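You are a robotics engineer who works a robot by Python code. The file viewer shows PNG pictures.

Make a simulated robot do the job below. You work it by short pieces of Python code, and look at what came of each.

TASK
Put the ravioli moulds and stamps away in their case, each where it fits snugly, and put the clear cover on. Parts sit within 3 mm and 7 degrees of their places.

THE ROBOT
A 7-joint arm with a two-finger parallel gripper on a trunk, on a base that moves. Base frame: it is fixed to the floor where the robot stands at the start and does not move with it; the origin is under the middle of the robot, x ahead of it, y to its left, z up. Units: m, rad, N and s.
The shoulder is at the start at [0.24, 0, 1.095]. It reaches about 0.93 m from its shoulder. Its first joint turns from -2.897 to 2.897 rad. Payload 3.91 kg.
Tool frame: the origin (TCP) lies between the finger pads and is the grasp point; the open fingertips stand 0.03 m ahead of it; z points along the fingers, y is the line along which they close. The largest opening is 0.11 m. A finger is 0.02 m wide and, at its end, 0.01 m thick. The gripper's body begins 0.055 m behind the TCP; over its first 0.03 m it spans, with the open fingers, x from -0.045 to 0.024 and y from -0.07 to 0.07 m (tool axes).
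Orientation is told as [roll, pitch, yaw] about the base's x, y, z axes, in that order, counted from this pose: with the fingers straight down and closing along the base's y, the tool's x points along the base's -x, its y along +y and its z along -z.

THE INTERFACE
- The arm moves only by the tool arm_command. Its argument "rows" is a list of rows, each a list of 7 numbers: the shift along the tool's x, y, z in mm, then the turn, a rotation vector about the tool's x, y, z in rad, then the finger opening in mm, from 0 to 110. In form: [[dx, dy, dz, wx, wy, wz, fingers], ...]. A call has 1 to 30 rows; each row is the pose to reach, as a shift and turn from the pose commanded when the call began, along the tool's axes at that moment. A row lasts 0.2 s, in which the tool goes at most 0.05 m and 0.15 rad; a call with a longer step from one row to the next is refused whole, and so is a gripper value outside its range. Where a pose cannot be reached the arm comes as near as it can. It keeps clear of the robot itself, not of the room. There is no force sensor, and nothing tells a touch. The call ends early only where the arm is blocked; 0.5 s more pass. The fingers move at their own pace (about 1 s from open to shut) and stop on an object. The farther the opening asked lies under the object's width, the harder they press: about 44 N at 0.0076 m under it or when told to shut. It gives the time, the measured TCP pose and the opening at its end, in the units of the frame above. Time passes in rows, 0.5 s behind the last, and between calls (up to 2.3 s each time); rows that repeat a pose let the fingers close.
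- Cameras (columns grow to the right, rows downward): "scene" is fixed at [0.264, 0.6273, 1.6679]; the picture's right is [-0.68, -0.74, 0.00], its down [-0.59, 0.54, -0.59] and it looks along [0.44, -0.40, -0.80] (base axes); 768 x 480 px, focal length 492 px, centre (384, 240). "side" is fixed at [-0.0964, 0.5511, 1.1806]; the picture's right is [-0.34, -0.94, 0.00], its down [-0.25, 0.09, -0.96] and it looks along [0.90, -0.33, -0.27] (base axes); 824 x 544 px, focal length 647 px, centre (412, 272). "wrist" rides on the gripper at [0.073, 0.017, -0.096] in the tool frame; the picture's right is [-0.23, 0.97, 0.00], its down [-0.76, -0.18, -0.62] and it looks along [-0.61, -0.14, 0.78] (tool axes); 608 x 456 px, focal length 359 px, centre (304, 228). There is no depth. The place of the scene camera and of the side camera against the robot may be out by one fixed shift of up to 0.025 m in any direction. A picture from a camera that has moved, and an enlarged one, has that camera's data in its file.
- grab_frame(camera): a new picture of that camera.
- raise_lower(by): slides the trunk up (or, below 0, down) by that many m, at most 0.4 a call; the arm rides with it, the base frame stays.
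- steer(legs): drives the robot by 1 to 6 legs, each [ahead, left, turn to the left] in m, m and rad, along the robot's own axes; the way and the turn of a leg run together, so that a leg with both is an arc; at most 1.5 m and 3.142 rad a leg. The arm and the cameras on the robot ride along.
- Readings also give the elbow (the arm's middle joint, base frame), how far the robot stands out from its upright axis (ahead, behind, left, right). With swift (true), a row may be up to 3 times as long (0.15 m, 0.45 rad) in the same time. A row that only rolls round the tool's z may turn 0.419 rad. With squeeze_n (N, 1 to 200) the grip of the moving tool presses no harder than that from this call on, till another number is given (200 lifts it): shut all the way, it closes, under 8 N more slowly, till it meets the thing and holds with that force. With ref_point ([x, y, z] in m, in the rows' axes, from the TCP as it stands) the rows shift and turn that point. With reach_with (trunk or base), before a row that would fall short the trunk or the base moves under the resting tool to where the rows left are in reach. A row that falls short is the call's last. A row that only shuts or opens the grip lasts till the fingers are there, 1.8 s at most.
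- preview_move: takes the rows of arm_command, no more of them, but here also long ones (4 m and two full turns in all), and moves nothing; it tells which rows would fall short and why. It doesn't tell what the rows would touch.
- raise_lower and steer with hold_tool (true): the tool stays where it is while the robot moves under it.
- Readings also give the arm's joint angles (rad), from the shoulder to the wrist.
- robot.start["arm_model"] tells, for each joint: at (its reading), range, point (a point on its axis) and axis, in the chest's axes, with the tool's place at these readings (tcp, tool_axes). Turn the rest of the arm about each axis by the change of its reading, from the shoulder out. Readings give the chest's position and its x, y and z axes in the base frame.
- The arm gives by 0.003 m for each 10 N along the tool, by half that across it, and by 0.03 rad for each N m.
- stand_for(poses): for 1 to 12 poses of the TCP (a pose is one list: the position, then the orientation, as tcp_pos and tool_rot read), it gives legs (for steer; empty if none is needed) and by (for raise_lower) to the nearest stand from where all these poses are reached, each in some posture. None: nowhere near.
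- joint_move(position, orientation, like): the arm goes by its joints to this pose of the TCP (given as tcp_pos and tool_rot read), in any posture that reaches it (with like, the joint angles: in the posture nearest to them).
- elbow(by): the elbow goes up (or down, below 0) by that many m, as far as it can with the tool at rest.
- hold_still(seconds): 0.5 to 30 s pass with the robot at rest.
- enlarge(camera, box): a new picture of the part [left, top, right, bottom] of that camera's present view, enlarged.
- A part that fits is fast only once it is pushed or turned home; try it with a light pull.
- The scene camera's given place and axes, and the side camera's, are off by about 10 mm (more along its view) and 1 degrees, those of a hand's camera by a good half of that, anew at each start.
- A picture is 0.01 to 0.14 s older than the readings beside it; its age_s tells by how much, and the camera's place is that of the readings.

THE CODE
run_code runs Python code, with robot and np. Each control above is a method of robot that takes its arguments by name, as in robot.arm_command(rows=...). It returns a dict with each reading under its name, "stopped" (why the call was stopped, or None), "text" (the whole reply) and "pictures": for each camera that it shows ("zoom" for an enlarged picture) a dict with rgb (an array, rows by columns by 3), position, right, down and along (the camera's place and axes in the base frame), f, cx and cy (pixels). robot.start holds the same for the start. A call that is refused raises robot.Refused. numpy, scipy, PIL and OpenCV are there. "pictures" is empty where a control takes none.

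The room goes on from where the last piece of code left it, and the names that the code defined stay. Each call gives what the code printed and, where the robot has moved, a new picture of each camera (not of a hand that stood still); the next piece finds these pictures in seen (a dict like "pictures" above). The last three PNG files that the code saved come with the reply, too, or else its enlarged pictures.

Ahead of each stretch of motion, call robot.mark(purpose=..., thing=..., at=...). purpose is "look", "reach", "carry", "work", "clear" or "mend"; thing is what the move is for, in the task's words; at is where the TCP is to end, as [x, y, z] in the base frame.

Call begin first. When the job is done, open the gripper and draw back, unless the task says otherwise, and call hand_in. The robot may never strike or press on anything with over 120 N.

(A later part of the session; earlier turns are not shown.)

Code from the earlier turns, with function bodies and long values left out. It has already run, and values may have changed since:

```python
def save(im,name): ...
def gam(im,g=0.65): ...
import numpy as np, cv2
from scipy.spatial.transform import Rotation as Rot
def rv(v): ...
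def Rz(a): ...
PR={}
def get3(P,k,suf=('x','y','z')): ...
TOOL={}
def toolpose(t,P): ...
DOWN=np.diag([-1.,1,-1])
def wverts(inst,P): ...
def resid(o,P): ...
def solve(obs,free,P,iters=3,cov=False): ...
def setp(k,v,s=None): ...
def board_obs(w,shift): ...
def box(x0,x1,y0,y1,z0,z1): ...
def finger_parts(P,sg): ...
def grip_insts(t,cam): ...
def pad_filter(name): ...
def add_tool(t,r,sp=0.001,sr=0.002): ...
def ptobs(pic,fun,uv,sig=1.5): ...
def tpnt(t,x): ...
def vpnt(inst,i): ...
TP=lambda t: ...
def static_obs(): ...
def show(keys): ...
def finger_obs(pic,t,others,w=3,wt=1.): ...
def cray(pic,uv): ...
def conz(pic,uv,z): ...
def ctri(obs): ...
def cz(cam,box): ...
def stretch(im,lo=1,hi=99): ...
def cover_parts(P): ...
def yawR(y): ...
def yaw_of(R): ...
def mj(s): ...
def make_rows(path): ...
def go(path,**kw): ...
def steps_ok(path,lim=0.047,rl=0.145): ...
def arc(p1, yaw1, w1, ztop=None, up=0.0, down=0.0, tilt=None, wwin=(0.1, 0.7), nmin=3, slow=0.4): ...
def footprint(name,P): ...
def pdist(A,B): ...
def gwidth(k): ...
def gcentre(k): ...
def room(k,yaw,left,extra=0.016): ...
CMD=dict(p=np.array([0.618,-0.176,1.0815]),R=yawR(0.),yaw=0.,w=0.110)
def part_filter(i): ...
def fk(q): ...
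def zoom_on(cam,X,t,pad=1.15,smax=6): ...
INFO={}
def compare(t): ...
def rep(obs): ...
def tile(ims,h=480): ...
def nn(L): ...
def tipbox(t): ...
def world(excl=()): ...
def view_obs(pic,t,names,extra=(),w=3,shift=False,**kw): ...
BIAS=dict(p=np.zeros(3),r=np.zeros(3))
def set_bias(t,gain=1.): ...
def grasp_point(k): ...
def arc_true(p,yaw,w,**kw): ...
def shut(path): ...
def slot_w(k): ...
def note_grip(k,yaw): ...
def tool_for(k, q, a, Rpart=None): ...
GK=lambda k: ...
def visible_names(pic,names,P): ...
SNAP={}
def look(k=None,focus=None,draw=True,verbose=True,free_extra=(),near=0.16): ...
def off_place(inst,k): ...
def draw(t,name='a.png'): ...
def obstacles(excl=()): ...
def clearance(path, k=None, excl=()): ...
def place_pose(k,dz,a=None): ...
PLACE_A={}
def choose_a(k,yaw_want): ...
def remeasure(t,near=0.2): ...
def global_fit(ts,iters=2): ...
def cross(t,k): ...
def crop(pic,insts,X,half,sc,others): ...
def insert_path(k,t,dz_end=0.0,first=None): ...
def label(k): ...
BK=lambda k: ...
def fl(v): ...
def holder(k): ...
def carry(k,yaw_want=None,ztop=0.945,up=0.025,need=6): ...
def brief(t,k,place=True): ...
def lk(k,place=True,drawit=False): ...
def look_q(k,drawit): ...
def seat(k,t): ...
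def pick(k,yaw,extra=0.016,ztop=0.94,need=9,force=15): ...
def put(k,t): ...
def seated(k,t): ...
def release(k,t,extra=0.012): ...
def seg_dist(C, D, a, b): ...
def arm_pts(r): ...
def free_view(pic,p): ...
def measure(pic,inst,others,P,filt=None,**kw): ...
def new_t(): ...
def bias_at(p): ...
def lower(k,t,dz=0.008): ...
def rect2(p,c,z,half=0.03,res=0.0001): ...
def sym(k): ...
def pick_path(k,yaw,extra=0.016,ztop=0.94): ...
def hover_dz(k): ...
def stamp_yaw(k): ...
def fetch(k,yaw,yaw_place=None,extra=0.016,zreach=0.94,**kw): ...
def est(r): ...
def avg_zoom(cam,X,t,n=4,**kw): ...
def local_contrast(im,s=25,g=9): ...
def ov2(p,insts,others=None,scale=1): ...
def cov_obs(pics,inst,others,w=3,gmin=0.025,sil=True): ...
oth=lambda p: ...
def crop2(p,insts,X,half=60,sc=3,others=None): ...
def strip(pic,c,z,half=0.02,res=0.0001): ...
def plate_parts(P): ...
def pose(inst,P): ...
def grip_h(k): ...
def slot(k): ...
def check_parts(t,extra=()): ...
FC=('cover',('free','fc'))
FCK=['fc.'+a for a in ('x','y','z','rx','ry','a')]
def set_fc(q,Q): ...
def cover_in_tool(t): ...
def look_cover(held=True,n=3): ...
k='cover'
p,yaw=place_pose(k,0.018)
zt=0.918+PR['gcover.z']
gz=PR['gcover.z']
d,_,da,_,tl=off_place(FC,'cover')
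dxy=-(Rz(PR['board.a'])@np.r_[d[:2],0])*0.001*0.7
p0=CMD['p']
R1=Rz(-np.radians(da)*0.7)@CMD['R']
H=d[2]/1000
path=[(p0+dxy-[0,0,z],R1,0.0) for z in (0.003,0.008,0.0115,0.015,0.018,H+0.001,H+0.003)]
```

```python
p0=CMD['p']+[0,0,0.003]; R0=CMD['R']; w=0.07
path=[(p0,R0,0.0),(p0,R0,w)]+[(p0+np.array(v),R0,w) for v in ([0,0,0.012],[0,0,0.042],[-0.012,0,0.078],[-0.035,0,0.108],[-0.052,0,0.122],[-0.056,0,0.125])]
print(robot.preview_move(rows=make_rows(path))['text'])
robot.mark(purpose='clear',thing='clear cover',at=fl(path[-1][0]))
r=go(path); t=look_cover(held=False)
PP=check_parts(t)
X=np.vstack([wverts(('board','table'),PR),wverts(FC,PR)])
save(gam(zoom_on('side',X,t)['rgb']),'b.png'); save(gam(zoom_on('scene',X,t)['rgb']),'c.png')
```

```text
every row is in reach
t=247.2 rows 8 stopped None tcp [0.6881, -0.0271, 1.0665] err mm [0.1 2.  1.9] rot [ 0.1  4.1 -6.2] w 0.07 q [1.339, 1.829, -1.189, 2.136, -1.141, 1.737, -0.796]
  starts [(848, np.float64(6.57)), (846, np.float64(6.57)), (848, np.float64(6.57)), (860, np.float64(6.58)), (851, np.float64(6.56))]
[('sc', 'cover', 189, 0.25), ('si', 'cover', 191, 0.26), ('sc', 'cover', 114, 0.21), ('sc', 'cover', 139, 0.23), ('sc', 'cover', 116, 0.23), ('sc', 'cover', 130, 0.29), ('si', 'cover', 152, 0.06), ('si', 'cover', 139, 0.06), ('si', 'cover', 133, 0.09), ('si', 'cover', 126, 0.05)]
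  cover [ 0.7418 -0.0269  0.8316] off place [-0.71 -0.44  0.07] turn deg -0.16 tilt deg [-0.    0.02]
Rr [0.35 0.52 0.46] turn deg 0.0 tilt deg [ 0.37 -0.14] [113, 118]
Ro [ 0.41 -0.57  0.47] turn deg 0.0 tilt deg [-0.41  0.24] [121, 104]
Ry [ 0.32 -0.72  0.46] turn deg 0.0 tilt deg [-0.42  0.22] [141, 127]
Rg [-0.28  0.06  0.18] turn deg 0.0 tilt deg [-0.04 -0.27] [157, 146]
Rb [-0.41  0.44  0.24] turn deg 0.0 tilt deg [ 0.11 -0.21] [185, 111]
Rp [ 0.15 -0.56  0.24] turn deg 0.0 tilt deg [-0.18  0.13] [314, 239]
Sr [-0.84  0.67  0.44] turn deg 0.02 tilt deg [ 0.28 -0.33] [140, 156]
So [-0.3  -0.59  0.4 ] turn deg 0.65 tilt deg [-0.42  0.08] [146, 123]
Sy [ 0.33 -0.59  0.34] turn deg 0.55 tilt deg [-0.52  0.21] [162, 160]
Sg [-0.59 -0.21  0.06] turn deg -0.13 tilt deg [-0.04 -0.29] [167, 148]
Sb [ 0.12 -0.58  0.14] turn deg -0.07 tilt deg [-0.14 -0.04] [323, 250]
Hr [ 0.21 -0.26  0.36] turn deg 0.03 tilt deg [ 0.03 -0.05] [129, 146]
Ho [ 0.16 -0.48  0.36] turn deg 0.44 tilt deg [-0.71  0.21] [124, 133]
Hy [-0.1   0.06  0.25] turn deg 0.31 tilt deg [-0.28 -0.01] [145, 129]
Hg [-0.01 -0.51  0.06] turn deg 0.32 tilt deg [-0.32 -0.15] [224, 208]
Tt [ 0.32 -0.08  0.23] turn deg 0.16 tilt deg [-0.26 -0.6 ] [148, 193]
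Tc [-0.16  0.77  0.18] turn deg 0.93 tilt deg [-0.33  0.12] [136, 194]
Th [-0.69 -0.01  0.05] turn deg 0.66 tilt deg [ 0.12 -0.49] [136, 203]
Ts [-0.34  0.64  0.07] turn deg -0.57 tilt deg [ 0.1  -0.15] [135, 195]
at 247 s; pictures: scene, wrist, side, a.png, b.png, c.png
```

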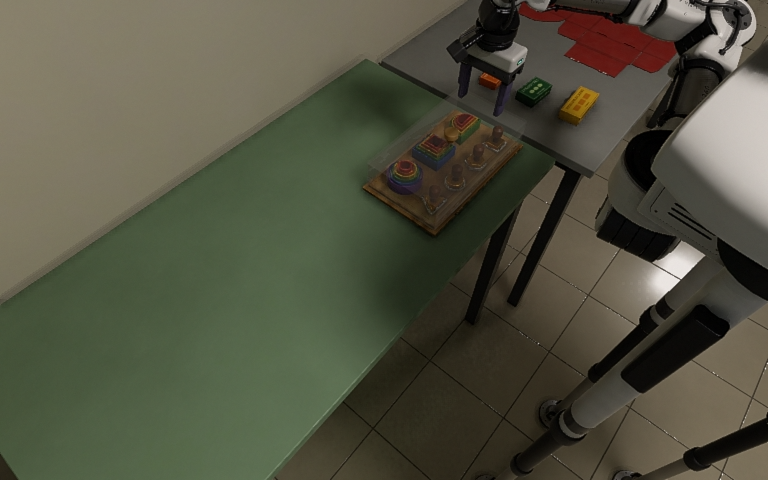

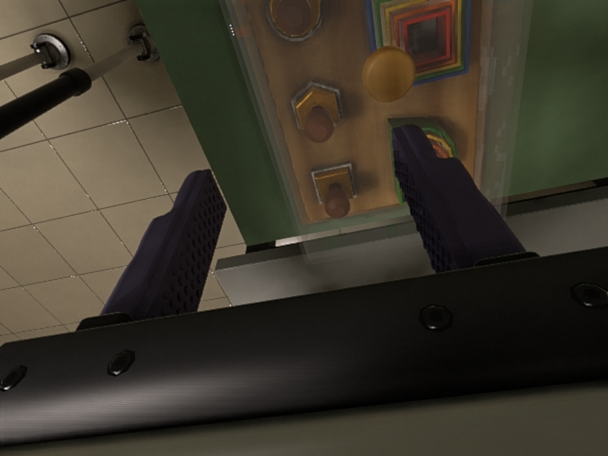

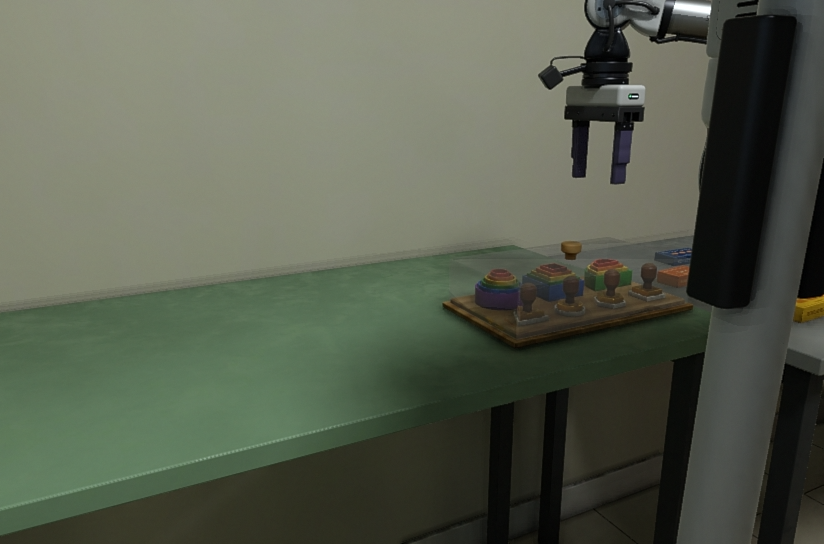

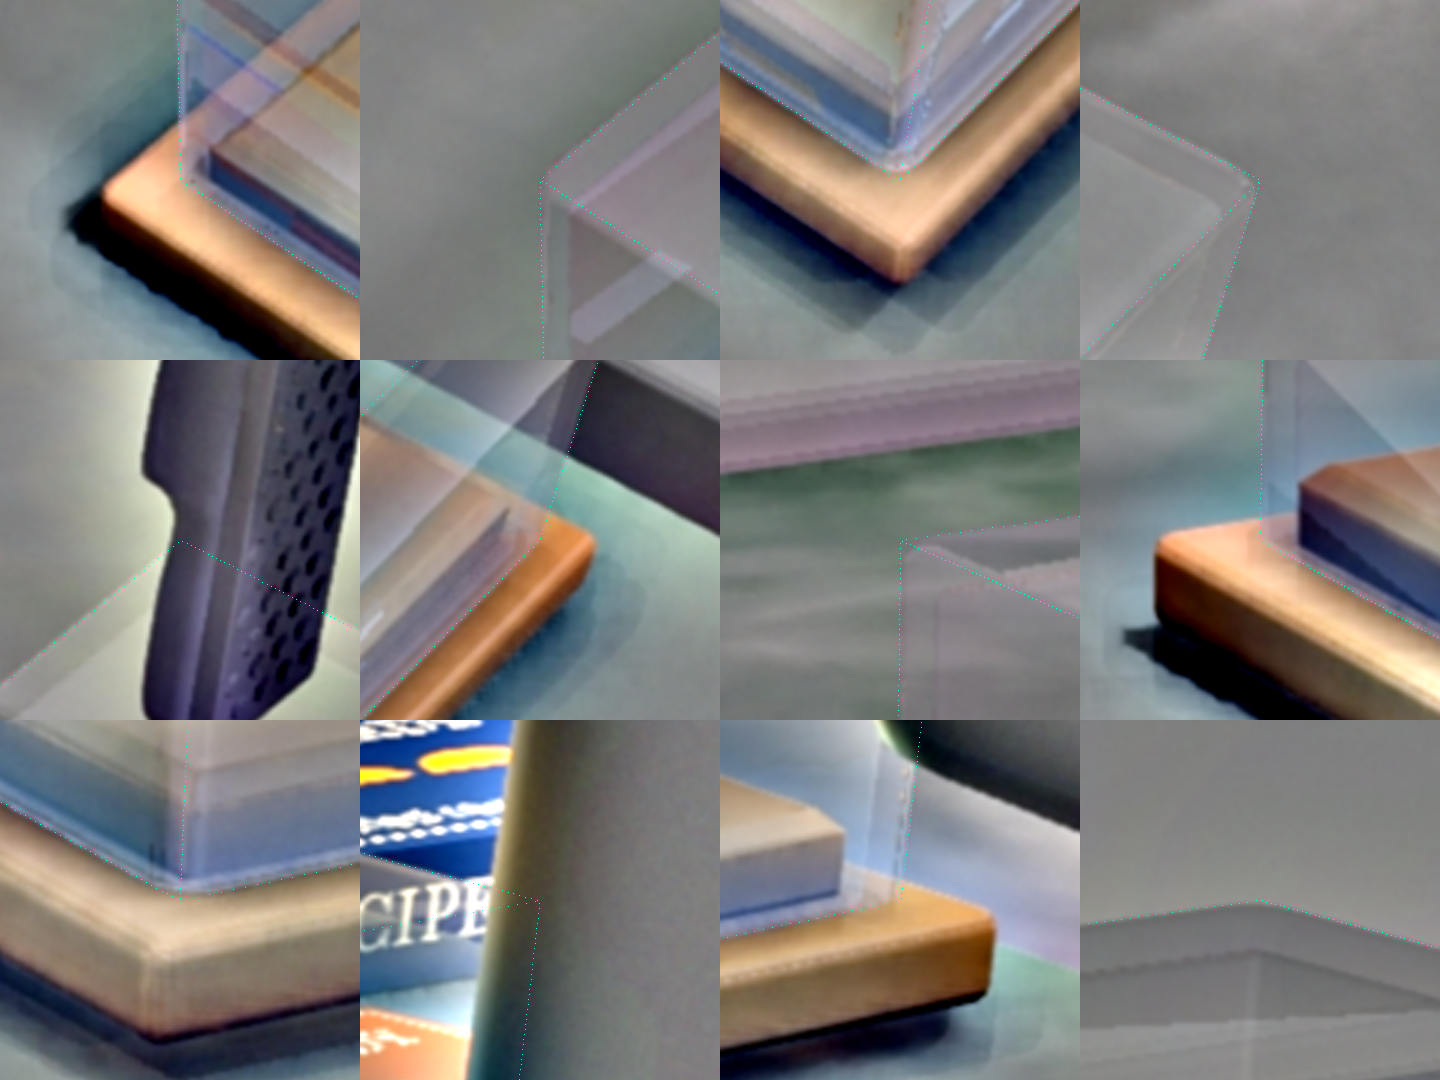

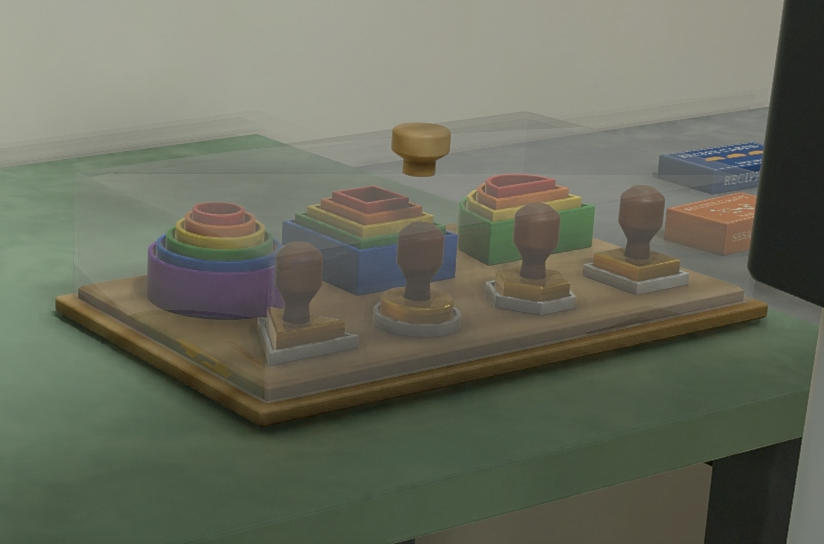

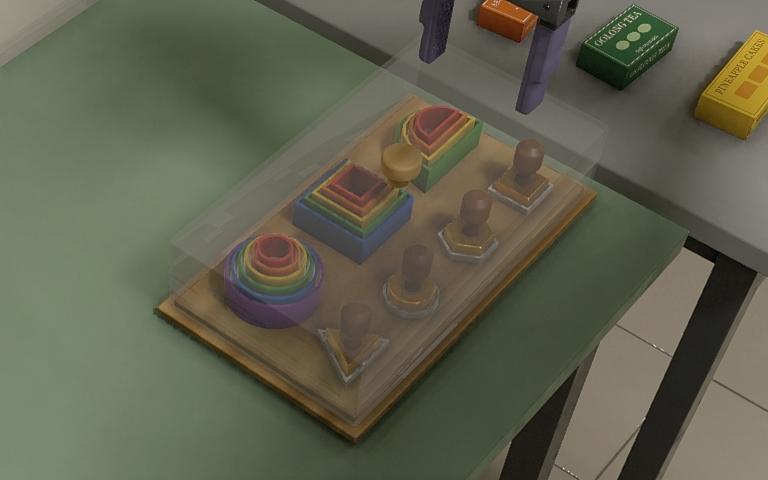

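Request:
hand_in()

```text
Handed in.
```

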